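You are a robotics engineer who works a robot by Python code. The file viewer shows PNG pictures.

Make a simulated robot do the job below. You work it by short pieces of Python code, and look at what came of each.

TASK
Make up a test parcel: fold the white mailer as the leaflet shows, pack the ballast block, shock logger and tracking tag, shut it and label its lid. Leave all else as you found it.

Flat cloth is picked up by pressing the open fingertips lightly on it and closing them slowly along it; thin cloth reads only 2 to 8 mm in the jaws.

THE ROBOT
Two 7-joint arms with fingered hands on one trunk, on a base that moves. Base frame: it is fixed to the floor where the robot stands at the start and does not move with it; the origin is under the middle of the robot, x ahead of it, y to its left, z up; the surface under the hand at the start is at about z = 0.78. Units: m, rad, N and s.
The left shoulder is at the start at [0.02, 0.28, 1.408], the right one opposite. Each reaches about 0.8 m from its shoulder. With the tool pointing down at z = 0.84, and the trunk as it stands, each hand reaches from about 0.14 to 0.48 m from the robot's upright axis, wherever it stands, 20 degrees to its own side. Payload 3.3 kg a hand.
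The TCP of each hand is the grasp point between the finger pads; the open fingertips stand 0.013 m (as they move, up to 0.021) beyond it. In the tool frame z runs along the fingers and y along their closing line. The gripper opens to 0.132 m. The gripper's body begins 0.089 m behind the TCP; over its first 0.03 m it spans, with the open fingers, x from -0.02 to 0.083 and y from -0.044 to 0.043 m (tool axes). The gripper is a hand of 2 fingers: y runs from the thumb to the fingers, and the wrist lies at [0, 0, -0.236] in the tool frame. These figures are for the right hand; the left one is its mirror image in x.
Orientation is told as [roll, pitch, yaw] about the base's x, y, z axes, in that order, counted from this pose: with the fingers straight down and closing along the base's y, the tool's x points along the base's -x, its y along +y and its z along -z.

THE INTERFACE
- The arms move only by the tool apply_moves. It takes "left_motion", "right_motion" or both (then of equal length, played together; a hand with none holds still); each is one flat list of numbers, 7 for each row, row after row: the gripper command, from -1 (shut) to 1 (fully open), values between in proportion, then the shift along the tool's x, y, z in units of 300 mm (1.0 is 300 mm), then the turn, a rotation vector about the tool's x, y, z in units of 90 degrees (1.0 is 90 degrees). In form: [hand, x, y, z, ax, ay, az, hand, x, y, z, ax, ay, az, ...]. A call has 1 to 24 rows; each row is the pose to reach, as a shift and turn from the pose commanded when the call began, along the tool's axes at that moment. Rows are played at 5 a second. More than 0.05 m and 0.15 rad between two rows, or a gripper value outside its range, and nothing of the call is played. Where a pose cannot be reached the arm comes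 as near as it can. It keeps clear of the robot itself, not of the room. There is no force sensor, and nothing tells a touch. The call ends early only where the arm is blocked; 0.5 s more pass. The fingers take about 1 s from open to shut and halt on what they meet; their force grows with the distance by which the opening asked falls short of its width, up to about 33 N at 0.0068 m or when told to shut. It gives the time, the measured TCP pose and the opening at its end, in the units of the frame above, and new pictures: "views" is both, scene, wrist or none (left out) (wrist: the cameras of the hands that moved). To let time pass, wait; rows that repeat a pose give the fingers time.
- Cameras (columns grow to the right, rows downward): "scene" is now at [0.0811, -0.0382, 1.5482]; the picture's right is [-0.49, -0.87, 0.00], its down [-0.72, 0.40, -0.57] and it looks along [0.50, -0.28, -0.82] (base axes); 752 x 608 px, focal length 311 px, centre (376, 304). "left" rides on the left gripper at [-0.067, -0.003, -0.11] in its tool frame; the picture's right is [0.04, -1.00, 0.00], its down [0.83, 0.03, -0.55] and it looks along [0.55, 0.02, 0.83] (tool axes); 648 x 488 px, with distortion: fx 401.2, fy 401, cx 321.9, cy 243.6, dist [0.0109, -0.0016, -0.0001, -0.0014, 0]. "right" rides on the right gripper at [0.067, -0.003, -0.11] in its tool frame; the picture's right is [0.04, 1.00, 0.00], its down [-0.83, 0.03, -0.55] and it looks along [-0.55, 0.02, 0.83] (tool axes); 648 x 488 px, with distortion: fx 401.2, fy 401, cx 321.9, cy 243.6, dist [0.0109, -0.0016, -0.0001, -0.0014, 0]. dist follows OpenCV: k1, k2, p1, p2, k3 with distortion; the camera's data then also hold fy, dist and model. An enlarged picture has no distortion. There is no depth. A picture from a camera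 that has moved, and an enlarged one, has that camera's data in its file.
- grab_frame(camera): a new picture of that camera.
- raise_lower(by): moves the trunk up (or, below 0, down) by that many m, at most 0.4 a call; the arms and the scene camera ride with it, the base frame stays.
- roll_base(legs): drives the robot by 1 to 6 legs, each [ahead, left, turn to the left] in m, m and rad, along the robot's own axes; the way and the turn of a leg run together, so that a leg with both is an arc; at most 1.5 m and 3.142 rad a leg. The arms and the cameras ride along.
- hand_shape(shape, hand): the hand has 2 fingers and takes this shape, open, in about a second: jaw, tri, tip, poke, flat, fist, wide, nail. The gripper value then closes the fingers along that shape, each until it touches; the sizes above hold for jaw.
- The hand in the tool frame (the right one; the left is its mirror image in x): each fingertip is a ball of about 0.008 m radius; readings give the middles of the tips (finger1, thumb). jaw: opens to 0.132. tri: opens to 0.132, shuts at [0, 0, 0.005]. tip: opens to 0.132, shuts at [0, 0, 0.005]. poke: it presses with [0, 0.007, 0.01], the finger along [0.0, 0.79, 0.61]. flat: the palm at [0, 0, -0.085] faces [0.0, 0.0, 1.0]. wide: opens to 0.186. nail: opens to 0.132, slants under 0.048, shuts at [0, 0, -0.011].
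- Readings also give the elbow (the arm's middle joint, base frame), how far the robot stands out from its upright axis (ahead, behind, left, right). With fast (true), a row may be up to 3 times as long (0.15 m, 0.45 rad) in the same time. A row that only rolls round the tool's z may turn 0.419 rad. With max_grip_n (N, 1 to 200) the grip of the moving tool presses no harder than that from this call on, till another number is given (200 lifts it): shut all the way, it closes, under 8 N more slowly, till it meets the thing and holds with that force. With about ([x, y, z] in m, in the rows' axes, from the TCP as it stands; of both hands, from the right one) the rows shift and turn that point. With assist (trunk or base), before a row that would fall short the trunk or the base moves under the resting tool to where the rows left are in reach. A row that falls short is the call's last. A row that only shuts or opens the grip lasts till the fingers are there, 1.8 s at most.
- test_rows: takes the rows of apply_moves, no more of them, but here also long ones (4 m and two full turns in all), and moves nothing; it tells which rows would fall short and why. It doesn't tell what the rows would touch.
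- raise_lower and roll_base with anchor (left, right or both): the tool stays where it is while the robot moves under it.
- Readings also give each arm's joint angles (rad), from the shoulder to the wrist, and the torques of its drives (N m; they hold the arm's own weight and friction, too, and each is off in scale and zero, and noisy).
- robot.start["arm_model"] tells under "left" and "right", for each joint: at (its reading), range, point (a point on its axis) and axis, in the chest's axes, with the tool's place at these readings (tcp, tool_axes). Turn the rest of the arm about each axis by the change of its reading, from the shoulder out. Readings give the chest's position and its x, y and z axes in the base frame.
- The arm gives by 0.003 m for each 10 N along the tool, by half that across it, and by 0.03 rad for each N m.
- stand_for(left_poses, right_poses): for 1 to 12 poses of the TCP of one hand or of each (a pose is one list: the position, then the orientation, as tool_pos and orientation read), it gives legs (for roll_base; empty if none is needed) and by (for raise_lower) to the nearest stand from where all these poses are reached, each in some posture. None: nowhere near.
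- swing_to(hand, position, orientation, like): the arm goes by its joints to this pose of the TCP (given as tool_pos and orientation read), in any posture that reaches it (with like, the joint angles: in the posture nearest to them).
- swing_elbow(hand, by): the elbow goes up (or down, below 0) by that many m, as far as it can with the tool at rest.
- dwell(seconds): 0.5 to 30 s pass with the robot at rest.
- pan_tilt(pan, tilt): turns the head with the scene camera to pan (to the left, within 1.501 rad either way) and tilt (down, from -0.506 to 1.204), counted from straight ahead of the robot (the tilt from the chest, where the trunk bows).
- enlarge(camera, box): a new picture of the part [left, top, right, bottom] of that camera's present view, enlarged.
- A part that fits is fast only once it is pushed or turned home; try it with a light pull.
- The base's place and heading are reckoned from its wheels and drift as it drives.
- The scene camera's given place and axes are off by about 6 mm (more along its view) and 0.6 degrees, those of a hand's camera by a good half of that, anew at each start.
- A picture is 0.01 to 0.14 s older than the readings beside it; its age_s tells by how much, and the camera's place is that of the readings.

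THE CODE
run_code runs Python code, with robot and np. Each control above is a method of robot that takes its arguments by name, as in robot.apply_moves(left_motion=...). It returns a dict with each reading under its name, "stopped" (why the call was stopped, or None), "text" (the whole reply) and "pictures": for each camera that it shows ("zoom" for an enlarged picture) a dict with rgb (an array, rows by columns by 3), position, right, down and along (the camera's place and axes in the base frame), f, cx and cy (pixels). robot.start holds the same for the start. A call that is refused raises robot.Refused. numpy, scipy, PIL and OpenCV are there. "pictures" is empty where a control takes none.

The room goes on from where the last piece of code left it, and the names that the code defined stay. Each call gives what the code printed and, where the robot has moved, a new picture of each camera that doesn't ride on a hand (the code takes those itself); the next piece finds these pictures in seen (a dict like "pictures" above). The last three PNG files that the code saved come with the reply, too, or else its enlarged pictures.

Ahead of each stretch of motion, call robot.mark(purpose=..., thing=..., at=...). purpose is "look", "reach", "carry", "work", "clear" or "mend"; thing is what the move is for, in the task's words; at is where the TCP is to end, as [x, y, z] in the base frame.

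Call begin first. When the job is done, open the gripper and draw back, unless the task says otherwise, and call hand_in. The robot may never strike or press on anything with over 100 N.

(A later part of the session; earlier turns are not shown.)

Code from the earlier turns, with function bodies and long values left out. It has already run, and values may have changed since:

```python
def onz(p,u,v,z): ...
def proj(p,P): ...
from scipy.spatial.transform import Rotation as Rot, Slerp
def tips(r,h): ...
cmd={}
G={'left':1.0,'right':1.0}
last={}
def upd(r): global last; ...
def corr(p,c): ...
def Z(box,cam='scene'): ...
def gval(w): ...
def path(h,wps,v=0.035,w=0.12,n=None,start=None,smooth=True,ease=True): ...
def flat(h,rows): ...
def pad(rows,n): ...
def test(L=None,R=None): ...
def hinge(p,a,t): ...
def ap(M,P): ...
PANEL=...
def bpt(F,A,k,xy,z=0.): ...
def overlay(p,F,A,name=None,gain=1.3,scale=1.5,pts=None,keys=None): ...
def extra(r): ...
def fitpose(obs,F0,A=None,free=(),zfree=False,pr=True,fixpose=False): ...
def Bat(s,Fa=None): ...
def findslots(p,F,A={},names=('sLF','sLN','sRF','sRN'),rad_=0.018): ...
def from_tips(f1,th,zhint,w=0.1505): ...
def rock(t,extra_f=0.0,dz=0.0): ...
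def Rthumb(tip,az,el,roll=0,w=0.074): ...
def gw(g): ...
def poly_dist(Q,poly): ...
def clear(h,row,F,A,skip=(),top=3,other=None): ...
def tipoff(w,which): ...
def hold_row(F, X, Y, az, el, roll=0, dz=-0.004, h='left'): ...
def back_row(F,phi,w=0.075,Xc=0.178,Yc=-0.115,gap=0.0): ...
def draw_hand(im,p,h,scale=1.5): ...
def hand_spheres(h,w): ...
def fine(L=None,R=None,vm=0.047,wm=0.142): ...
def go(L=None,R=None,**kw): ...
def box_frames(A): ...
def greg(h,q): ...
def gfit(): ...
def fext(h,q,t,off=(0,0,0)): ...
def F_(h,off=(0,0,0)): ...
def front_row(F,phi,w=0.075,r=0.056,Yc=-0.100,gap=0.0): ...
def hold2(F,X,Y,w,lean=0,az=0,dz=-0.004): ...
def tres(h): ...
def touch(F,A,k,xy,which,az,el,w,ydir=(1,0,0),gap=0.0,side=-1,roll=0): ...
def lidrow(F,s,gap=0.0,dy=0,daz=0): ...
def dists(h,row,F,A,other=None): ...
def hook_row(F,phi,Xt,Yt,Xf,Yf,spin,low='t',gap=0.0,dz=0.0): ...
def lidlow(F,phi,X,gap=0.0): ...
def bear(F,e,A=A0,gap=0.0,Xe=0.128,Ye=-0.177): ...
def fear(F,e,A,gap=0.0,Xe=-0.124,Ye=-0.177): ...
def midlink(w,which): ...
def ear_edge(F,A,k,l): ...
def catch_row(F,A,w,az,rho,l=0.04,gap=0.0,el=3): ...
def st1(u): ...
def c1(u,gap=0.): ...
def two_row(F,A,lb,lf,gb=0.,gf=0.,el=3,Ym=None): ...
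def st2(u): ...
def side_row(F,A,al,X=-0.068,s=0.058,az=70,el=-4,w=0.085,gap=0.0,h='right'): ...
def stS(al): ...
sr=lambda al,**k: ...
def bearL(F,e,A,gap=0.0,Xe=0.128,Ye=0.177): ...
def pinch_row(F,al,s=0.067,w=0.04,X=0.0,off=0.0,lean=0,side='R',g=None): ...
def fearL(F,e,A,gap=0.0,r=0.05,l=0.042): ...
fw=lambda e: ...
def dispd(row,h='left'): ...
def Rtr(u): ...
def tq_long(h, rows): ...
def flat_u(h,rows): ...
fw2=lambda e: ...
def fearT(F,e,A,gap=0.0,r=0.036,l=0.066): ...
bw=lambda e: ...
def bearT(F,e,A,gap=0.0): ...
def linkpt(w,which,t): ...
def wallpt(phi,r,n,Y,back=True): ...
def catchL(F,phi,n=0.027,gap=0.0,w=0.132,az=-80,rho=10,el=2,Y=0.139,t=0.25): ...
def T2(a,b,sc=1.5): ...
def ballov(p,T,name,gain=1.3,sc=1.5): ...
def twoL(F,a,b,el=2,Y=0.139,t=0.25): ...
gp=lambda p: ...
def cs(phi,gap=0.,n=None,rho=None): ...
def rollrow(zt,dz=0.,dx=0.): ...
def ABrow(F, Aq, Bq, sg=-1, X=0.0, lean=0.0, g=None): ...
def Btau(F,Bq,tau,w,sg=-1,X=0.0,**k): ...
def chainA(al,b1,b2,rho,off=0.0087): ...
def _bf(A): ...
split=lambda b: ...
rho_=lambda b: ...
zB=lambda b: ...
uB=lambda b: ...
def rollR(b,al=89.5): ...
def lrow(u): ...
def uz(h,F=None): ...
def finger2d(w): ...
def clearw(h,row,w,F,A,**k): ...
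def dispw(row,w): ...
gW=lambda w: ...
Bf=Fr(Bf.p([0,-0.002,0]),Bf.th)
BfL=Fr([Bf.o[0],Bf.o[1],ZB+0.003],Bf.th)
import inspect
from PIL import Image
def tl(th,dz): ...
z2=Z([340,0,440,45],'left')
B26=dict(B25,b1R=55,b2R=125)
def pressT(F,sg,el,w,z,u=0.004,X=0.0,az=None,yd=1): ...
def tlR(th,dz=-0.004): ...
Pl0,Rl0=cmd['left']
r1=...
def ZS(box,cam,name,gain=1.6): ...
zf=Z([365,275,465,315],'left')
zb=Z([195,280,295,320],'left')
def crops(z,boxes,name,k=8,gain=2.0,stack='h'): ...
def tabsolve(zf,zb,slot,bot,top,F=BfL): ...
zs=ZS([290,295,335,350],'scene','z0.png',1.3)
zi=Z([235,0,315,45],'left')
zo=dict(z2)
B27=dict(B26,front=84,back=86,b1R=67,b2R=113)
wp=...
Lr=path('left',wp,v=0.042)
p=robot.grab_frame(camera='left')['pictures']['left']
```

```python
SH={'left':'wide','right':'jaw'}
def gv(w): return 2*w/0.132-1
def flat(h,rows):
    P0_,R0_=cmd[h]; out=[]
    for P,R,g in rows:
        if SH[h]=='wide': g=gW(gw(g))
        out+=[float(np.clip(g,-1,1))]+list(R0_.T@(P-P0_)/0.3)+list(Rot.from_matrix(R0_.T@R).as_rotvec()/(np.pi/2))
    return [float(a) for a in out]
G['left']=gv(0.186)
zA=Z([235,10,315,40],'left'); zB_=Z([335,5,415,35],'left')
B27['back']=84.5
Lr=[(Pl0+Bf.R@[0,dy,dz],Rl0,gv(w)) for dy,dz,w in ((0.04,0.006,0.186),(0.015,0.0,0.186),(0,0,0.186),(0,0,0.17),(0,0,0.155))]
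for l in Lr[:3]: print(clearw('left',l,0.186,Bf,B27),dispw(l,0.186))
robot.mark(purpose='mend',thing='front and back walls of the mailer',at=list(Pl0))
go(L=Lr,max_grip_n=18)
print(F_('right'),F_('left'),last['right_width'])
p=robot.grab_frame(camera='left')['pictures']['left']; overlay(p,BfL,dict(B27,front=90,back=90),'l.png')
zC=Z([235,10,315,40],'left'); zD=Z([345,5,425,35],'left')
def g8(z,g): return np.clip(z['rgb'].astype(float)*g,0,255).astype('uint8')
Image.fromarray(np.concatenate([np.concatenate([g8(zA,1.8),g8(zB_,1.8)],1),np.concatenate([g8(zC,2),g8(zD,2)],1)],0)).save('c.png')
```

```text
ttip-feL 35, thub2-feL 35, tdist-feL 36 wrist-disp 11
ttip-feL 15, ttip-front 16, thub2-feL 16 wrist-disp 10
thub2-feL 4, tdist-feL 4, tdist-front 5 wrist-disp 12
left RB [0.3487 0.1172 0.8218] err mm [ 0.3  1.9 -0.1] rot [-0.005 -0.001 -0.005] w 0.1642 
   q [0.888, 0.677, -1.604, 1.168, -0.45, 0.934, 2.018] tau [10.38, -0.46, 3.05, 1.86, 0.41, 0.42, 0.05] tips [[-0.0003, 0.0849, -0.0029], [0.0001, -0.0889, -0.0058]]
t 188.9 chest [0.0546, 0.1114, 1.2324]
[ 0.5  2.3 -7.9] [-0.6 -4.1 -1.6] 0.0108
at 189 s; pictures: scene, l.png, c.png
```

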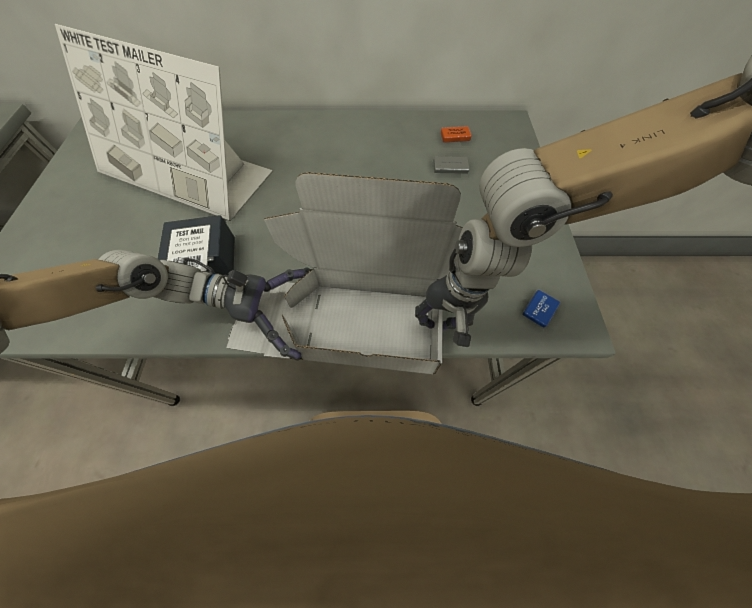

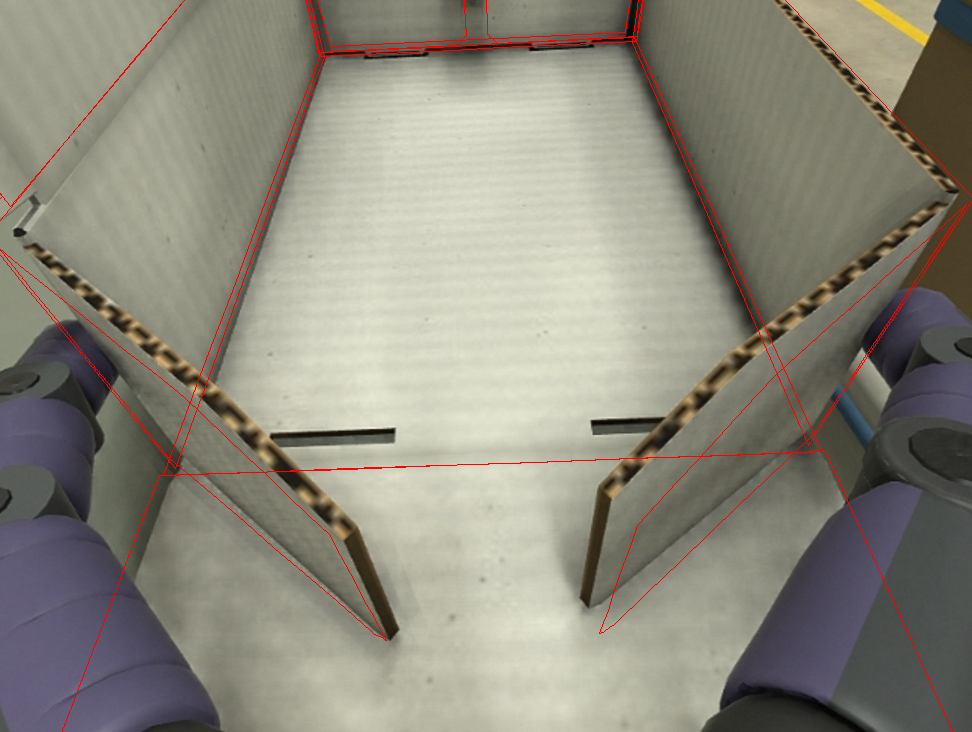

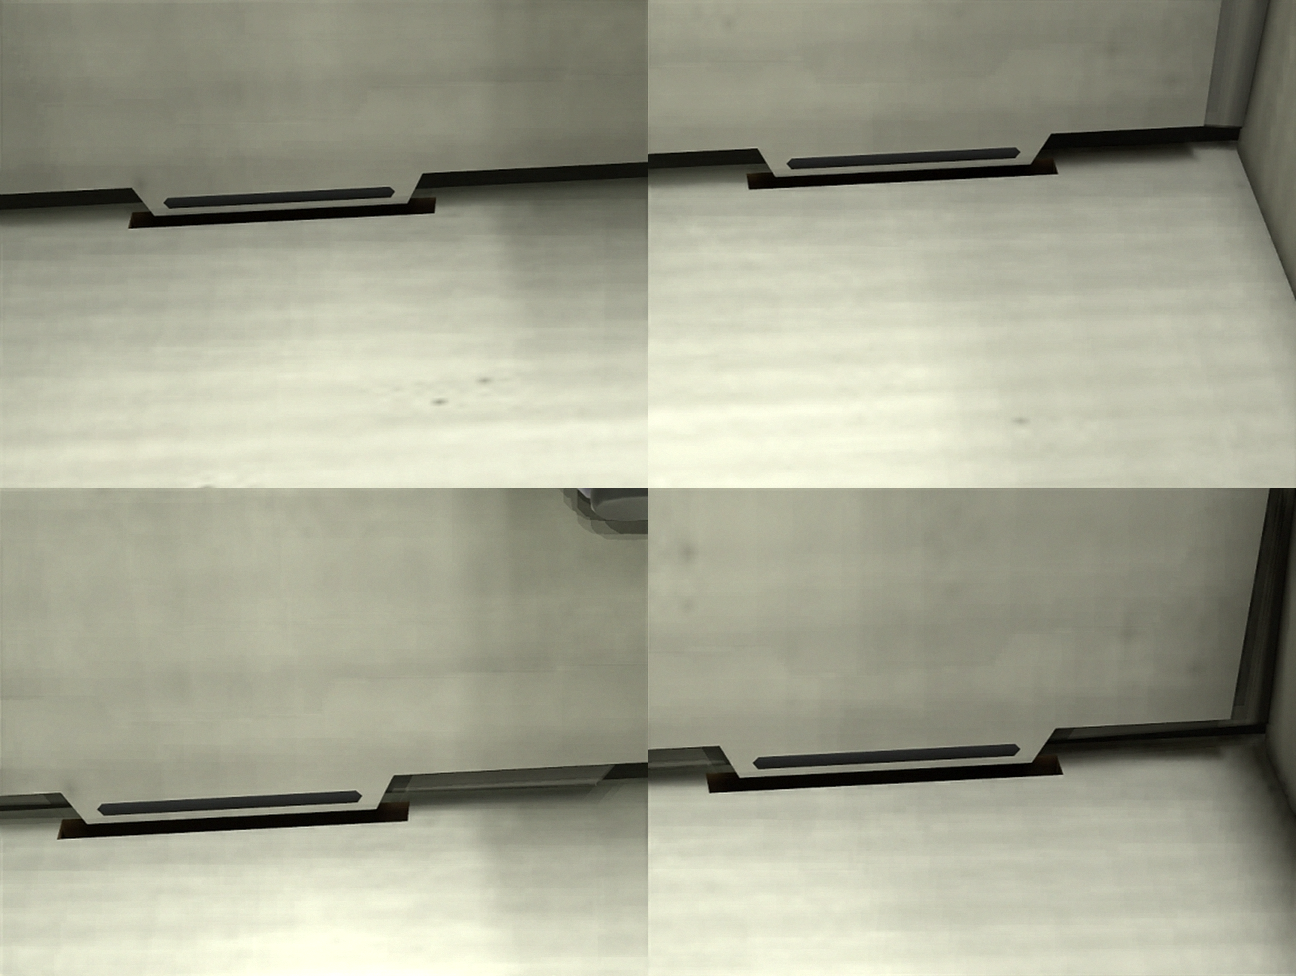

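```python
robot.mark(purpose='work',thing='right inner wall of the mailer',at=list(cmd['right'][0]))
go(R=[cmd['right']+(-1.0,)],max_grip_n=24)
B27.update(front=91,back=91)
wp=[(Pl0+Bf.R@[0,0.004,0],Rl0,gv(0.186)),(Pl0+Bf.R@[0,0.03,0.004],Rl0,gv(0.186)),(Pl0+Bf.R@[0,0.062,0.018],Rl0,gv(0.13)),
    pressT(Bf,-1,20,0.075,0.097,u=0.1265+0.172,X=-0.005),pressT(Bf,-1,26,0.065,0.112,u=0.1265+0.11,X=-0.007),pressT(Bf,-1,30,0.065,0.106,u=0.04,X=-0.003),pressT(Bf,-1,30,0.065,0.088,u=0.0105,X=0.001)]
Lr=[wp[0]]+path('left',wp[1:],v=0.04,start=wp[0])
for l in Lr: print(Bf.inv(l[0]).round(3),round(gw(l[2]),3),clear('left',l,Bf,B27),'|',dispd(l))
```

```text
right RB [ 0.32   -0.1211  0.8223] err mm [1.  2.4 1.2] rot [-0.001  0.    -0.005] w 0.0099 
   q [1.616, 0.258, -2.101, 1.904, -0.948, -0.157, 1.71] tau [8.82, -1.32, 3.78, 0.44, 1.12, -0.02, -0.03] tips [[0.0003, 0.0071, 0.0029], [-0.0005, -0.0126, 0.0033]]
t 189.6 chest [0.0546, 0.1113, 1.2323]
[0.001 0.122 0.038] 0.186 thub2-feL 11, tdist-feL 11, tdist-front 11 | wrist-disp 11
[0.001 0.14  0.041] 0.186 ttip-feL 24, ttip-front 24, thub2-feL 25 | wrist-disp 11
[0.001 0.162 0.048] 0.16 ttip-feL 27, ftip-beL 28, tdist-feL 29 | wrist-disp 13
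[0.001 0.174 0.06 ] 0.131 ttip-feL 21, ftip-beL 22, tdist-feL 28 | wrist-disp 21
[-0.002  0.178  0.078] 0.102 ftip-beL 17, ttip-feL 19, fdist-beL 26 | palm-disp 40
[-0.005  0.165  0.096] 0.075 ftip-beL 21, ttip-feL 21, fdist-beL 27 | palm-disp 63
[-0.006  0.136  0.108] 0.068 fhub1-dustL 17, fmid-dustL 22, fhub2-dustL 26 | flange-disp 88
[-0.006  0.097  0.112] 0.065 fhub1-dustL 18, fmid-dustL 23, fhub1-lid 26 | flange-disp 108
[-0.006  0.058  0.113] 0.065 fhub1-lid 17, fhub1-dustL 21, fmid-lid 23 | wrist-disp 117
[-0.005  0.019  0.111] 0.065 fhub1-lid 16, fmid-lid 22, fprox-lid 25 | wrist-disp 132
[-0.004 -0.021  0.11 ] 0.065 fhub1-lid 15, fmid-lid 21, fprox-lid 24 | wrist-disp 155
[-0.003 -0.06   0.108] 0.065 fhub1-lid 14, fmid-lid 20, fprox-lid 23 | wrist-disp 181
[-0.001 -0.097  0.1  ] 0.065 fhub1-lid 12, fmid-lid 18, ftip-inR 20 | wrist-disp 205
[ 0.001 -0.112  0.09 ] 0.065 ftip-inR 5, ttip-inR 5, ftip-spR 5 | wrist-disp 212
at 190 s; pictures: scene
```

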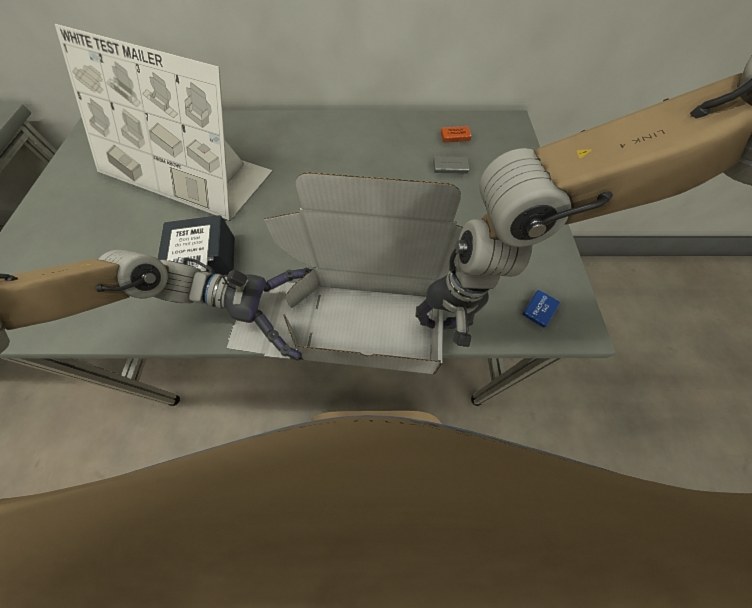

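```python
zC=Z([235,10,315,40],'left'); zD=Z([345,5,425,35],'left')
Lr[-1]=pressT(Bf,-1,30,0.065,0.088,u=0.0105,X=-0.001)
robot.mark(purpose='reach',thing='top of the right inner wall of the mailer',at=list(Lr[-1][0]))
go(L=Lr)
print(F_('right'),F_('left'),Bf.inv(tips(last,'right')),Bf.inv(tips(last,'left')))
zf=Z([365,275,465,315],'left'); zb=Z([195,280,295,320],'left')
Image.fromarray(np.concatenate([np.concatenate([g8(zC,1.8),g8(zD,1.8)],1),np.concatenate([g8(zb,2.3),g8(zf,1.8)],1)],0)).save('c.png')
ZS([240,40,480,488],'right','z2.png',1.3);
```

```text
left RB [ 0.3194 -0.1125  0.875 ] err mm [ 0.  -0.5  0.6] rot [-0.004  0.005 -0.006] w 0.0646 
   q [1.014, 0.272, -1.564, 1.527, -0.503, 0.096, 2.431] tau [11.26, -2.14, 5.29, 3.13, 1.01, 0.6, -0.01] tips [[0.0002, 0.0403, 0.0054], [-0.0003, -0.0415, 0.0046]]
t 193.5 chest [0.0543, 0.1087, 1.2344]
[-0.2  0.5 -7. ] [-0.6  0.1  1.4] [[ 0.0005 -0.1129  0.0363]
 [ 0.0004 -0.1314  0.0335]] [[ 0.0394 -0.117   0.0881]
 [-0.0424 -0.116   0.0892]]
at 194 s; pictures: scene, c.png, z2.png
```

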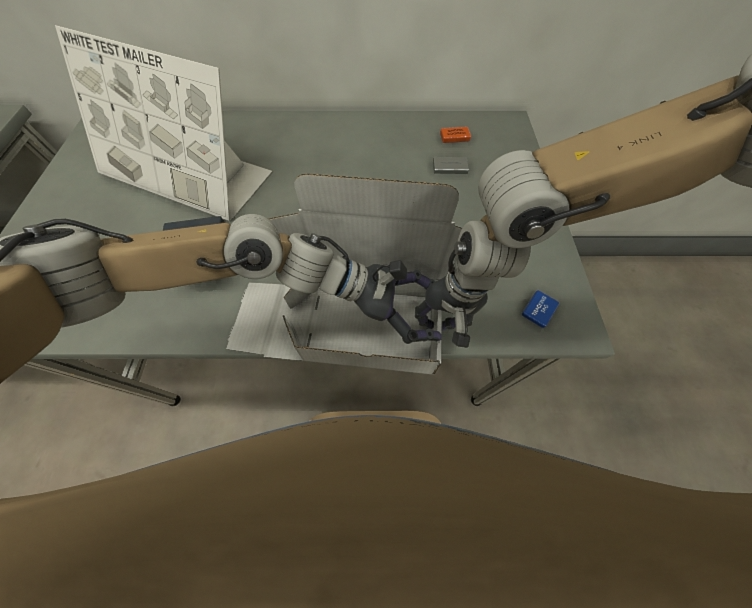

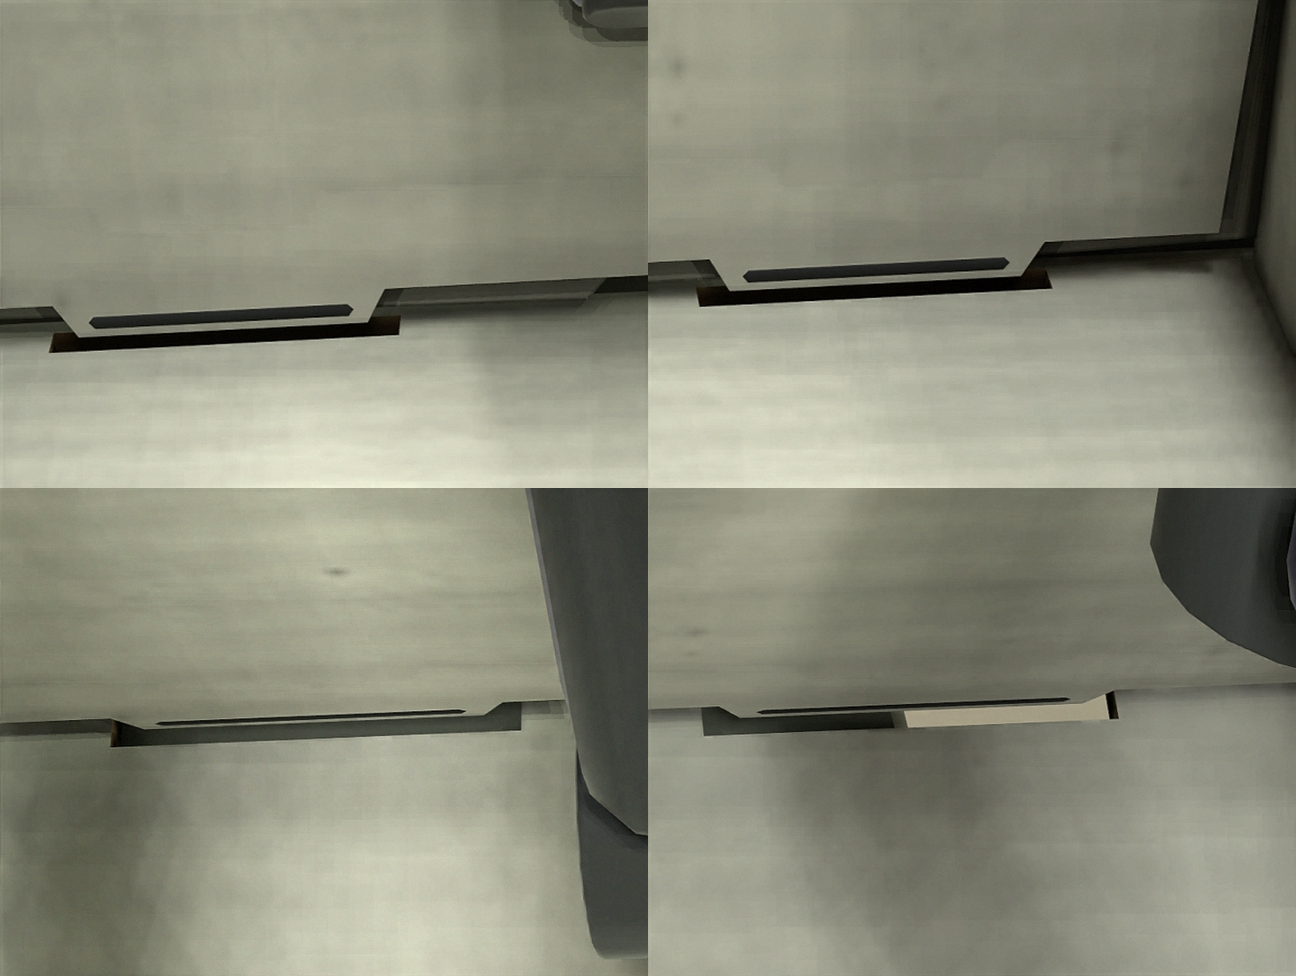

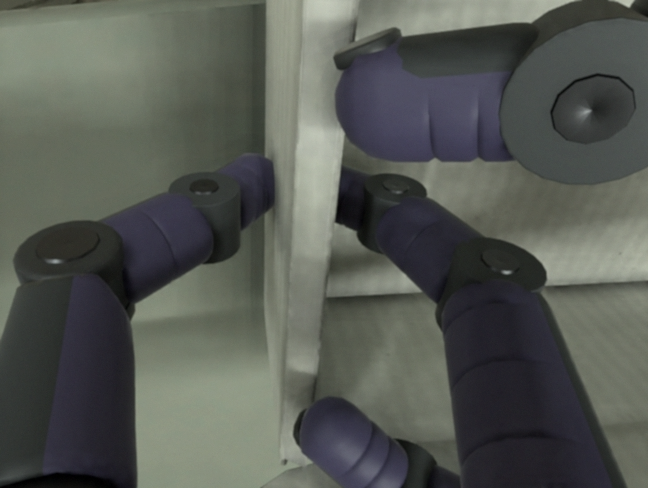

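```python
Lr=[pressT(Bf,-1,30,0.065,zz,u=uu,X=-0.001) for zz,uu in ((0.084,0.0088),(0.079,0.009),(0.074,0.0097),(0.069,0.0105))]
Pp,Rp=cmd['right']; Rr=[(Pp+[0,0,-d],Rp,-1.0) for d in (0,0.001,0.0025,0.004)]
robot.mark(purpose='work',thing='top of the right inner wall of the mailer',at=list(Lr[-1][0]))
try: go(L=Lr,R=Rr)
except RuntimeError as e: print(e)
print(F_('right'),F_('left'),Bf.inv(tips(last,'right')),Bf.inv(tips(last,'left')))
zf=Z([365,275,465,315],'left'); zb=Z([195,280,295,320],'left')
Image.fromarray(np.concatenate([g8(zb,2.3),g8(zf,1.8)],1)).save('c.png')
ZS([240,40,480,488],'right','z2.png',1.3);
```

```text
left RB [ 0.3187 -0.1152  0.8668] err mm [-0.6 -3.1 11.4] rot [-0.031  0.008 -0.003] w 0.0647 
   q [0.988, 0.262, -1.566, 1.477, -0.478, 0.136, 2.396] tau [3.73, 4.52, -5.49, -4.09, -3.96, -3.8, -0.31] tips [[0.0002, 0.0403, 0.0054], [0.0007, -0.0418, 0.0029]]
right RB [ 0.3195 -0.1227  0.8209] err mm [0.4 0.8 3.8] rot [-0.    -0.001 -0.006] w 0.0102 
   q [1.604, 0.255, -2.105, 1.888, -0.939, -0.161, 1.696] tau [6.75, -0.54, 1.69, -0.06, 0.44, 0.14, -0.09] tips [[0.0003, 0.0071, 0.0029], [0.0003, -0.0116, 0.0034]]
t 194.6 chest [0.0514, 0.1101, 1.2354]
[ -0.    2.4 -15. ] [  2.2  -1.7 -27.5] [[ 0.0001 -0.1149  0.035 ]
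 [-0.     -0.1334  0.0323]] [[ 0.039  -0.1196  0.08  ]
 [-0.0431 -0.117   0.0811]]
at 195 s; pictures: scene, c.png, z2.png
```

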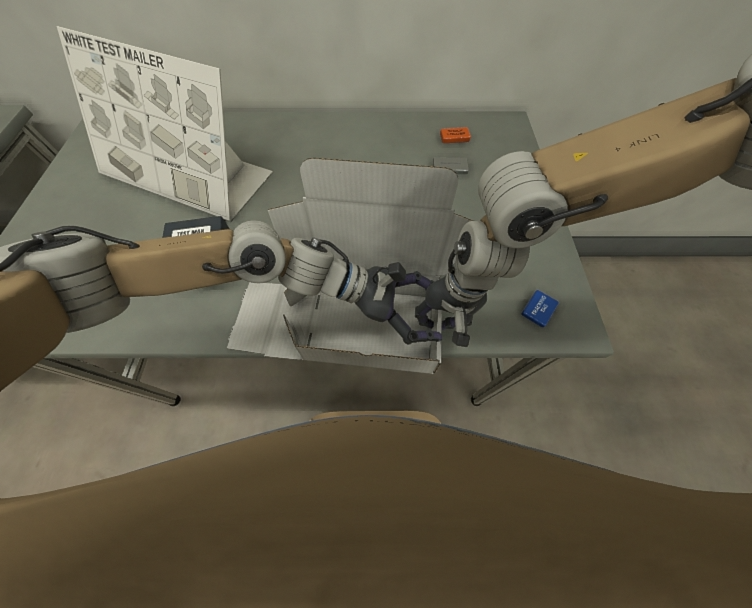

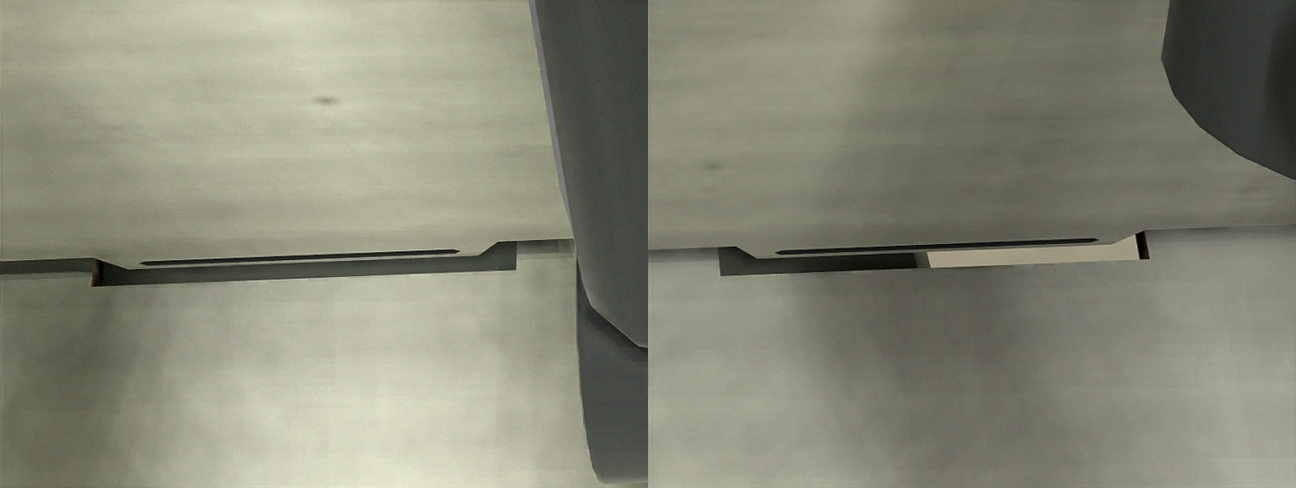

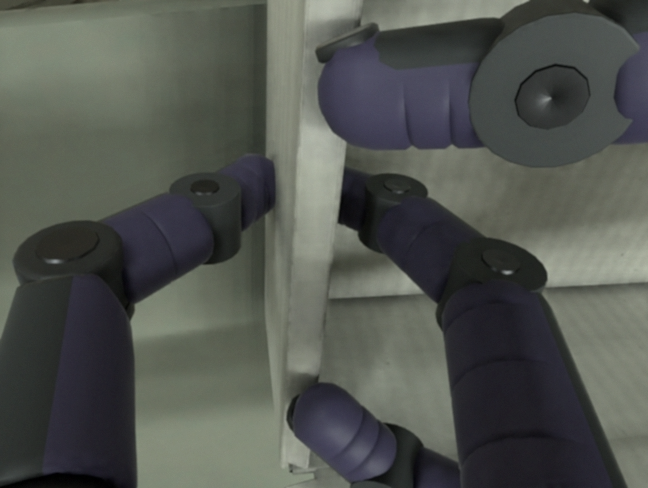

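```python
def mont(zf,zb,B):
    a=crops(zf,B[:2],None); b=crops(zb,B[2:],None,gain=2.6); Image.fromarray(np.concatenate([a,b],0)).save('c.png')
Bx=[(60,235,135,285),(440,220,515,270),(82,245,157,295),(455,230,530,280)]
mont(zf,zb,Bx)
ZS([260,400,380,488],'right','z2.png',1.3);
p=corr(seen['scene'],'scene'); overlay(p,Bf,dict(B27,front=90,back=86),'s.png',scale=2)
Image.open('s.png').crop((500,250,1050,800)).resize((1100,1100)).save('s.png')
```

```text
at 195 s; pictures: c.png, z2.png, s.png
```

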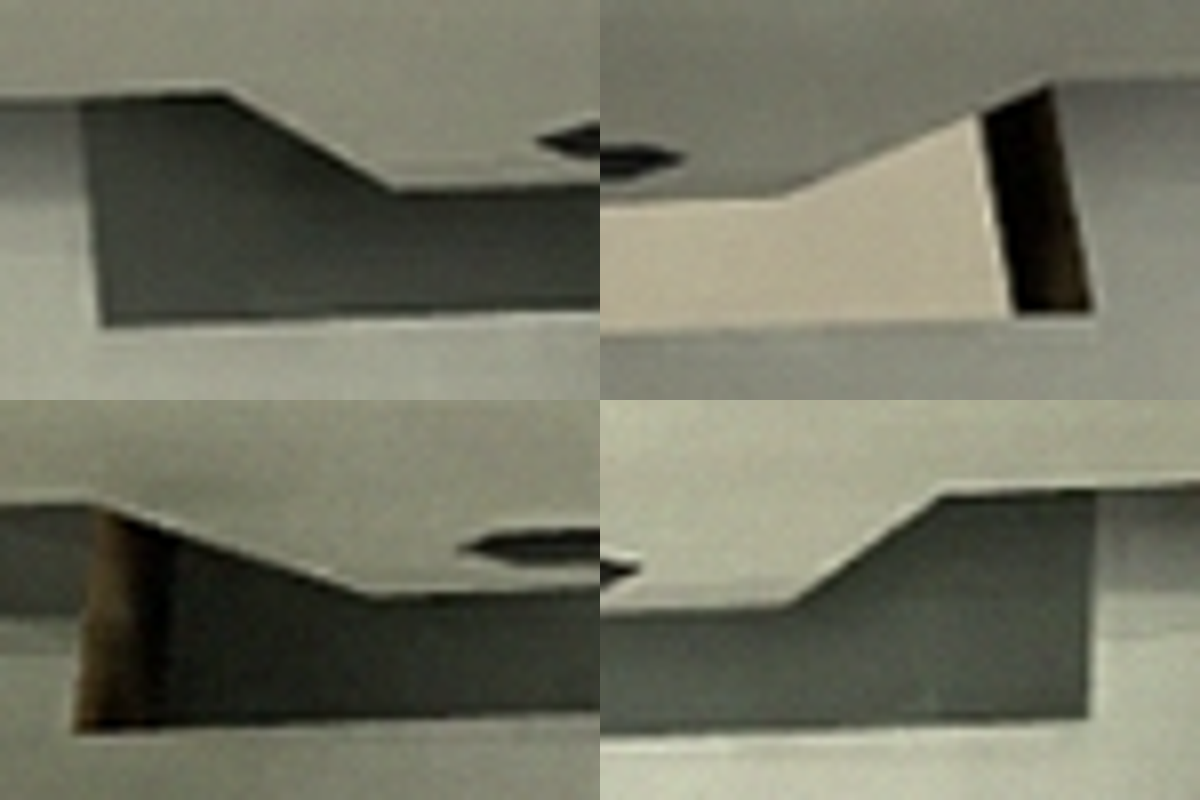

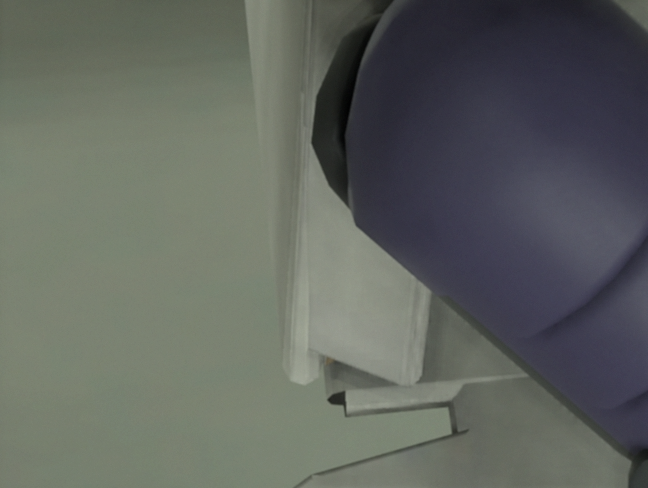

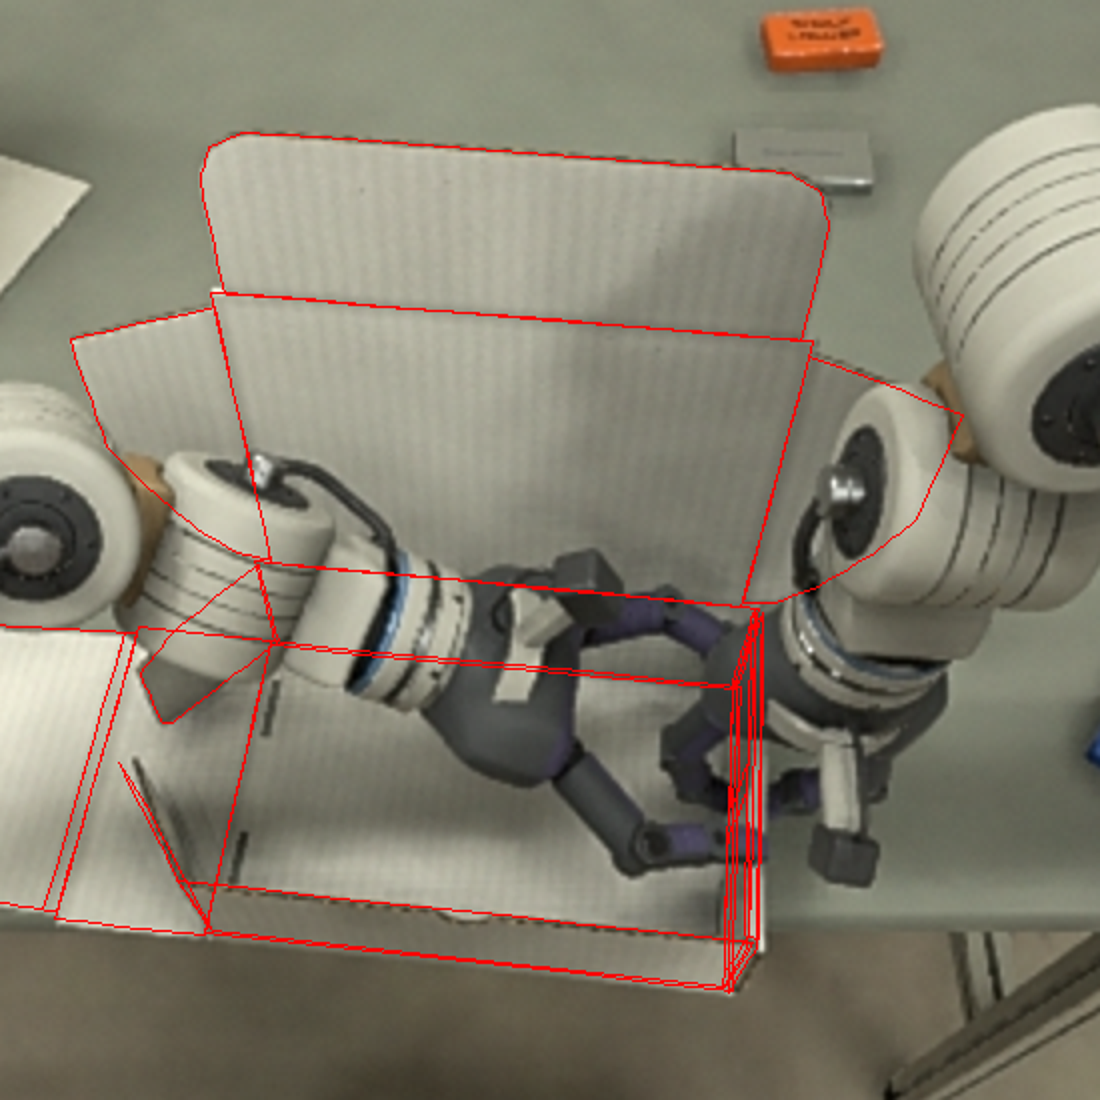

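```python
def cv(i,x,y): return (Bx[i][0]+(x-600*(i%2))/8, Bx[i][1]+(y-400*(i//2))/8)
tabsolve(zf,zb,[cv(0,103,328),cv(1,1095,312),cv(2,75,734),cv(3,1089,718)],[cv(0,392,191),cv(1,783,196),cv(2,366,598),cv(3,790,606)],[cv(0,222,91),cv(1,1052,83),cv(2,93,502),cv(3,943,495)])
```

```text
slots [[-0.0283, -0.1198], [-0.062, -0.12], [0.0576, -0.1192], [0.0239, -0.1195]] sep 0.08585972961134863
bottom h mm 0.4 d mm [1.18 1.17 1.17 1.12] len [0.0279 0.0279] dx 0.03
top h mm 3.3 d mm [1.19 1.15 1.19 1.15] len [0.0318 0.0318] dx 0.01
at 195 s; pictures: none, as the robot has not moved
```

```python
Bx=[(35,245,110,295+20),(360,228,435,298),(40,295,115,365),(345,275,420,345)]
Bx=[(40,258,115,308),(345,240,420,290),(42,303,117,353),(340,285,415,335)]
mont(zD,zC,Bx)
```

```text
at 195 s; pictures: c.png
```

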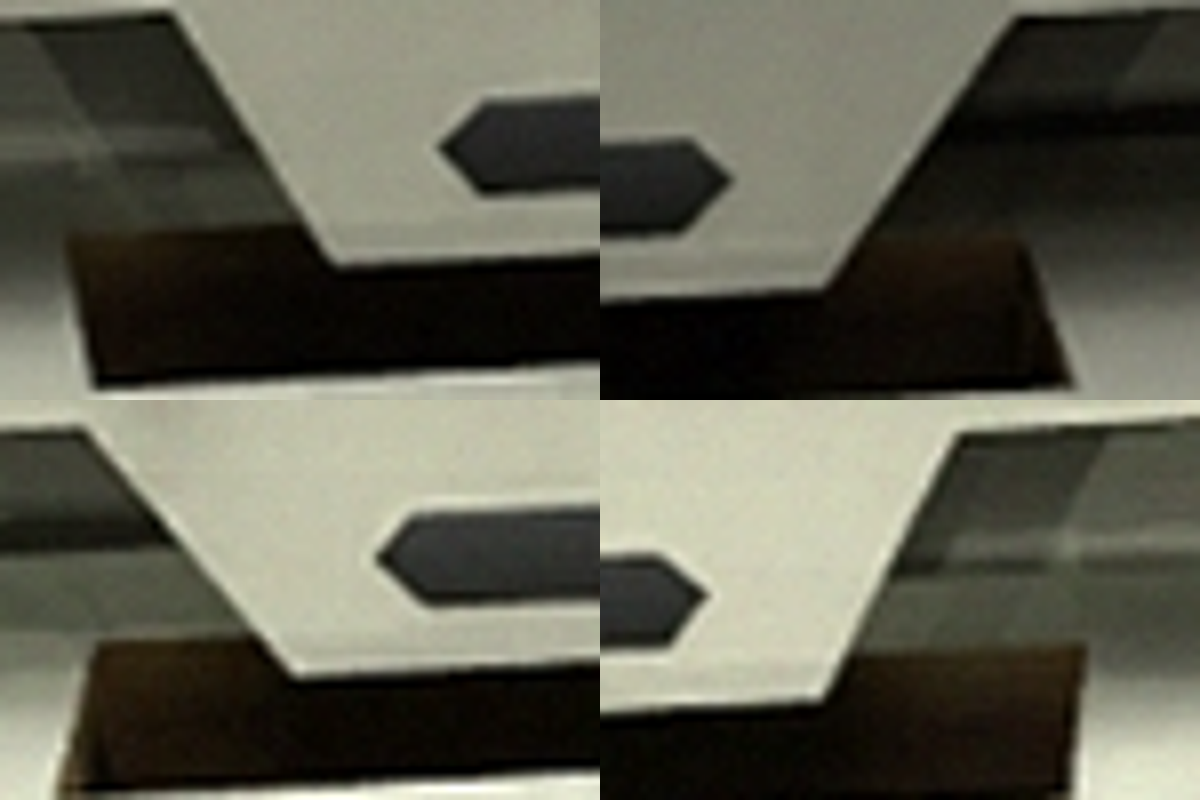

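```python
tabsolve(zD,zC,[cv(0,95,389),cv(1,1075,387),cv(2,55,800),cv(3,1068,799)],[cv(0,337,266),cv(1,828,288),cv(2,298,678),cv(3,828,699)],[cv(0,170,10),cv(1,1018,16),cv(2,82,428),cv(3,960,433)])
for z_,a,b in((zD,cv(0,95,389),cv(0,68,236)),(zC,cv(3,1068,799),cv(3,1088,646))):
    print([BfL.inv(onz(z_,u-.5,v-.5,BfL.o[2])).round(5) for u,v in(a,b)])
print(BfL.inv(np.array(zD['position'])))
```

```text
slots [[-0.028, -0.1206], [-0.062, -0.1208], [0.0585, -0.12], [0.0246, -0.1202]] sep 0.08654855721096022
bottom h mm 0.8 d mm [1.2  1.19 1.18 1.22] len [0.0281 0.0281] dx -0.05
top h mm 3.8 d mm [1.26 1.2  1.15 1.15] len [0.0322 0.0321] dx -0.01
[array([-0.028 , -0.1206,  0.    ]), array([-0.028, -0.125,  0.   ])]
[array([ 0.0246, -0.1202,  0.    ]), array([ 0.0245, -0.1246,  0.    ])]
[-0.0036  0.2082  0.1325]
at 195 s; pictures: none, as the robot has not moved
```

```python
def pushL(zs):
    Lr=[pressT(Bf,-1,30,0.065,zz,u=uu,X=-0.001) for zz,uu in zs]
    try: go(L=Lr)
    except RuntimeError as e: print(e)
    print(F_('right'),F_('left'),Bf.inv(tips(last,'right')),Bf.inv(tips(last,'left')))
    zf=Z([365,275,465,315],'left'); zb=Z([195,280,295,320],'left')
    Image.fromarray(np.concatenate([g8(zb,2.3),g8(zf,1.8)],1)).save('c.png')
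    ZS([260,400,380,488],'right','z2.png',1.3); return zf,zb
zf,zb=pushL([(0.065,0.0113),(0.061,0.012)])
```

```text
!! None []
left RB [ 0.3187 -0.1151  0.8664] err mm [-0.8 -4.5 19. ] rot [-0.046  0.01  -0.002] w 0.0646 
   q [0.977, 0.262, -1.562, 1.463, -0.468, 0.155, 2.384] tau [-0.28, 8.42, -11.46, -8.4, -6.66, -6.67, -0.46] tips [[0.0002, 0.0403, 0.0054], [0.0002, -0.0418, 0.0047]]
short at rows 0-2
[ -0.1   3.1 -15. ] [  4.5  -3.8 -44.7] [[ 0.0001 -0.115   0.0348]
 [-0.     -0.1335  0.0322]] [[ 0.039  -0.1195  0.0797]
 [-0.0431 -0.1188  0.0803]]
at 195 s; pictures: scene, c.png, z2.png
```

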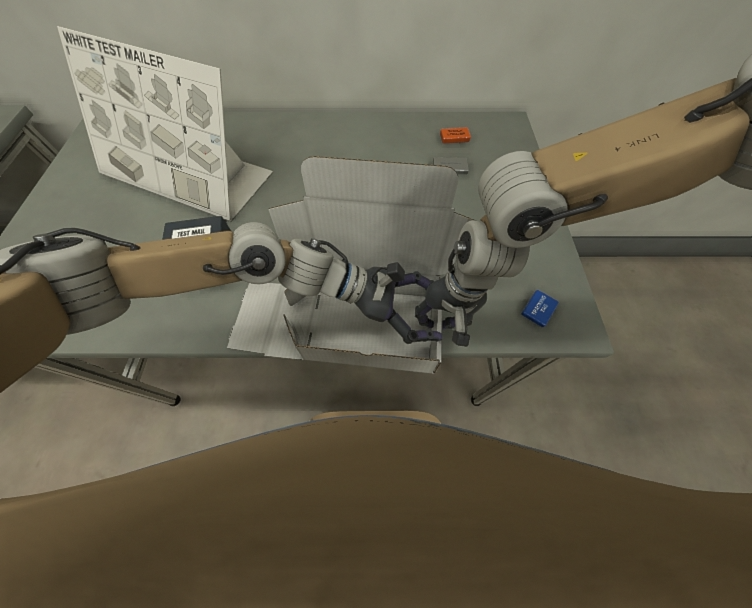

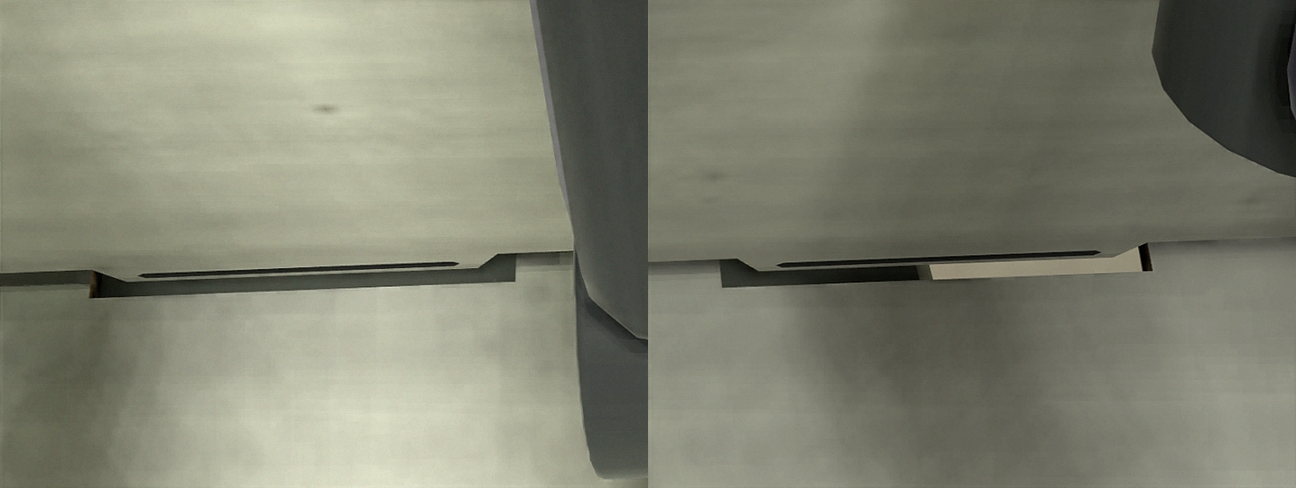

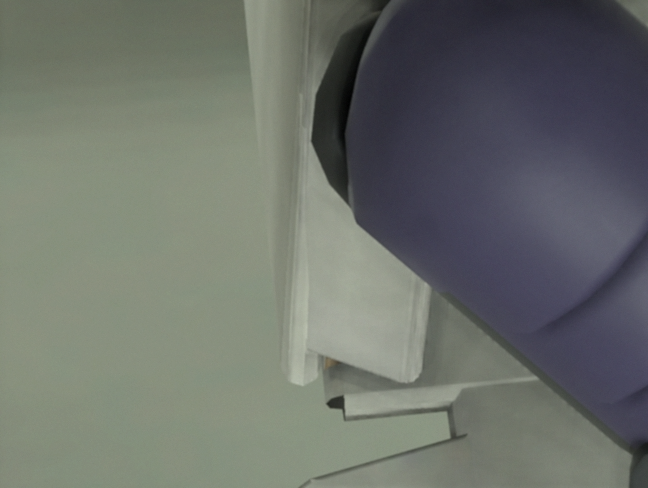

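```python
Lr=[pressT(Bf,-1,30,0.065,zz,u=uu,X=-0.001) for zz,uu in ((0.07,0.0105),(0.08,0.009),(0.089,0.009),(0.089,0.009),(0.089,0.009))]
Rr=[(Pp+[0,0,-d],Rp,g) for d,g in ((0.002,-1),(0,-1),(0,-1),(0,gval(0.018)),(0,gval(0.018)))]
robot.mark(purpose='work',thing='check that the right inner wall of the mailer is locked',at=list(Rr[-1][0]))
go(L=Lr,R=Rr)
print(F_('right'),F_('left'),Bf.inv(tips(last,'right')),Bf.inv(tips(last,'left')))
zf=Z([365,275,465,315],'left'); zb=Z([195,280,295,320],'left')
Image.fromarray(np.concatenate([g8(zb,2.3),g8(zf,1.8)],1)).save('c.png')
ZS([260,400,380,488],'right','z2.png',1.3); ZS([200,100,480,310],'right','z1.png',1.3);
```

```text
left RB [ 0.319  -0.1126  0.8767] err mm [-0.2  0.9  1.3] rot [-0.005  0.003 -0.001] w 0.0646 
   q [1.028, 0.274, -1.574, 1.536, -0.496, 0.094, 2.447] tau [11.65, -2.74, 5.29, 2.9, 1.08, 0.53, 0.01] tips [[0.0002, 0.0403, 0.0054], [-0.0003, -0.0403, 0.0057]]
right RB [ 0.3187 -0.1227  0.8214] err mm [-0.4  0.8  0.3] rot [ 0.003  0.002 -0.004] w 0.0174 
   q [1.613, 0.258, -2.1, 1.901, -0.944, -0.159, 1.705] tau [8.69, 0.07, 2.41, 0.24, -0.13, 0.03, -0.06] tips [[0.0006, 0.0123, 0.0036], [0.0002, -0.0164, 0.0022]]
t 197.2 chest [0.0538, 0.1105, 1.2321]
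[ 0.1 -0.2 -7.8] [-0.4 -1.2  0.8] [[-0.001  -0.1097  0.0354]
 [-0.0007 -0.1384  0.0333]] [[ 0.039  -0.1169  0.0899]
 [-0.0416 -0.1174  0.0903]]
at 197 s; pictures: scene, c.png, z2.png, z1.png
```

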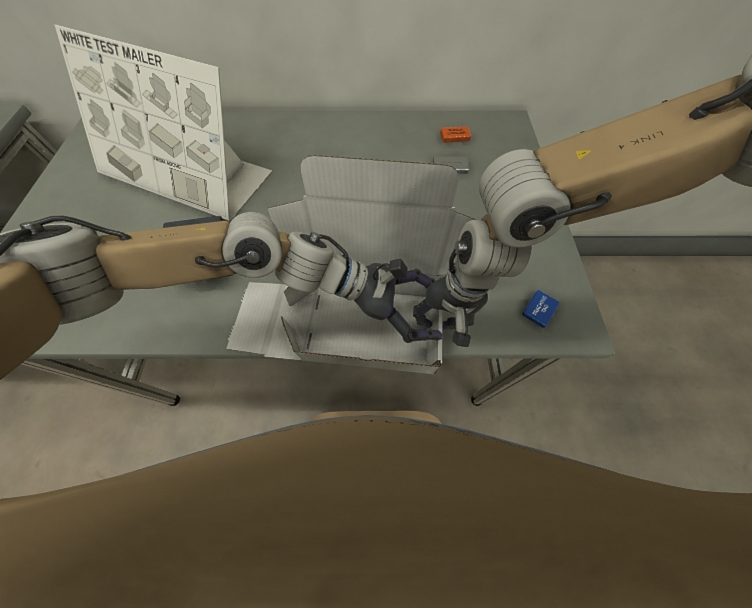

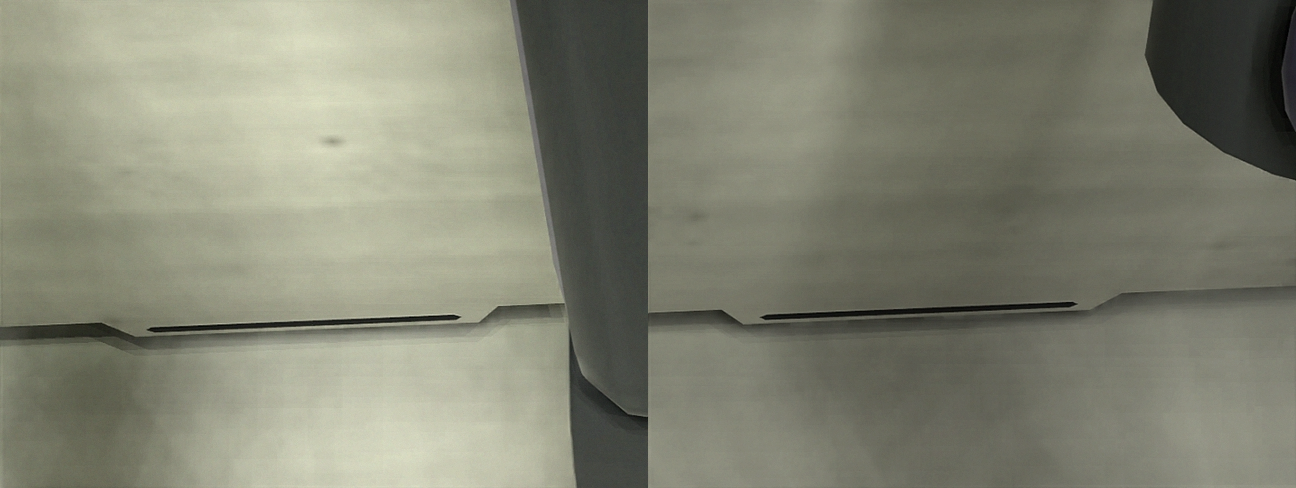

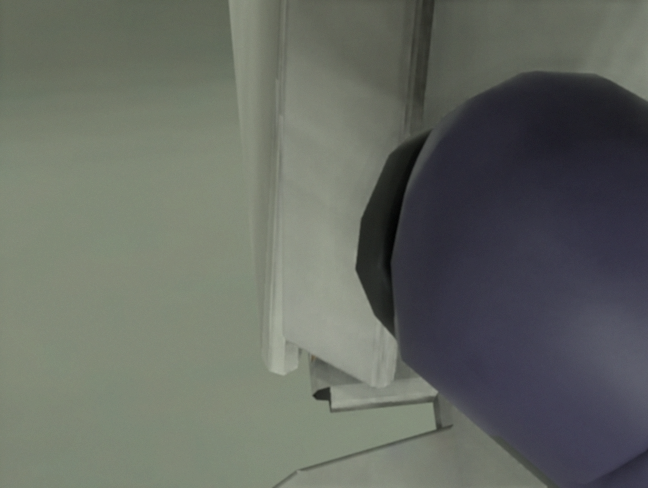

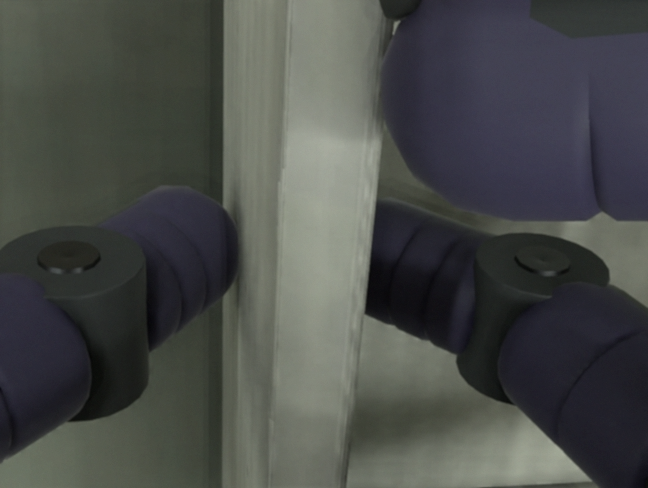

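```python
print(np.array(PANEL['feL']).round(4).tolist())
z=Z([270,430,360,488],'right')
for b1 in (90,75,60):
    A=dict(B27,b1R=b1,b2R=180-b1)
    a=proj(z,bpt(Bf,A,'spR',(0.079,-0.2),-0.003)); b=proj(z,bpt(Bf,A,'spR',(0.079,-0.2068),-0.003)); print(b1,a.round(0),b.round(0),(b-a).round(1))
Image.fromarray(g8(z,1.5)).resize((1296,976),Image.BICUBIC).save('z2.png')
zs=ZS([415,335,460,380],'scene','z0.png',1.3)
```

```text
[[-0.0855, 0.1235], [-0.0855, 0.195], [-0.09, 0.2], [-0.137, 0.2], [-0.149, 0.175], [-0.152, 0.1235]]
90 [308. 331.] [451. 316.] [142.4 -14.7]
75 [300. 330.] [443. 354.] [142.8  23.7]
60 [292. 328.] [425. 389.] [133.   61.2]
at 197 s; pictures: z2.png, z0.png
```

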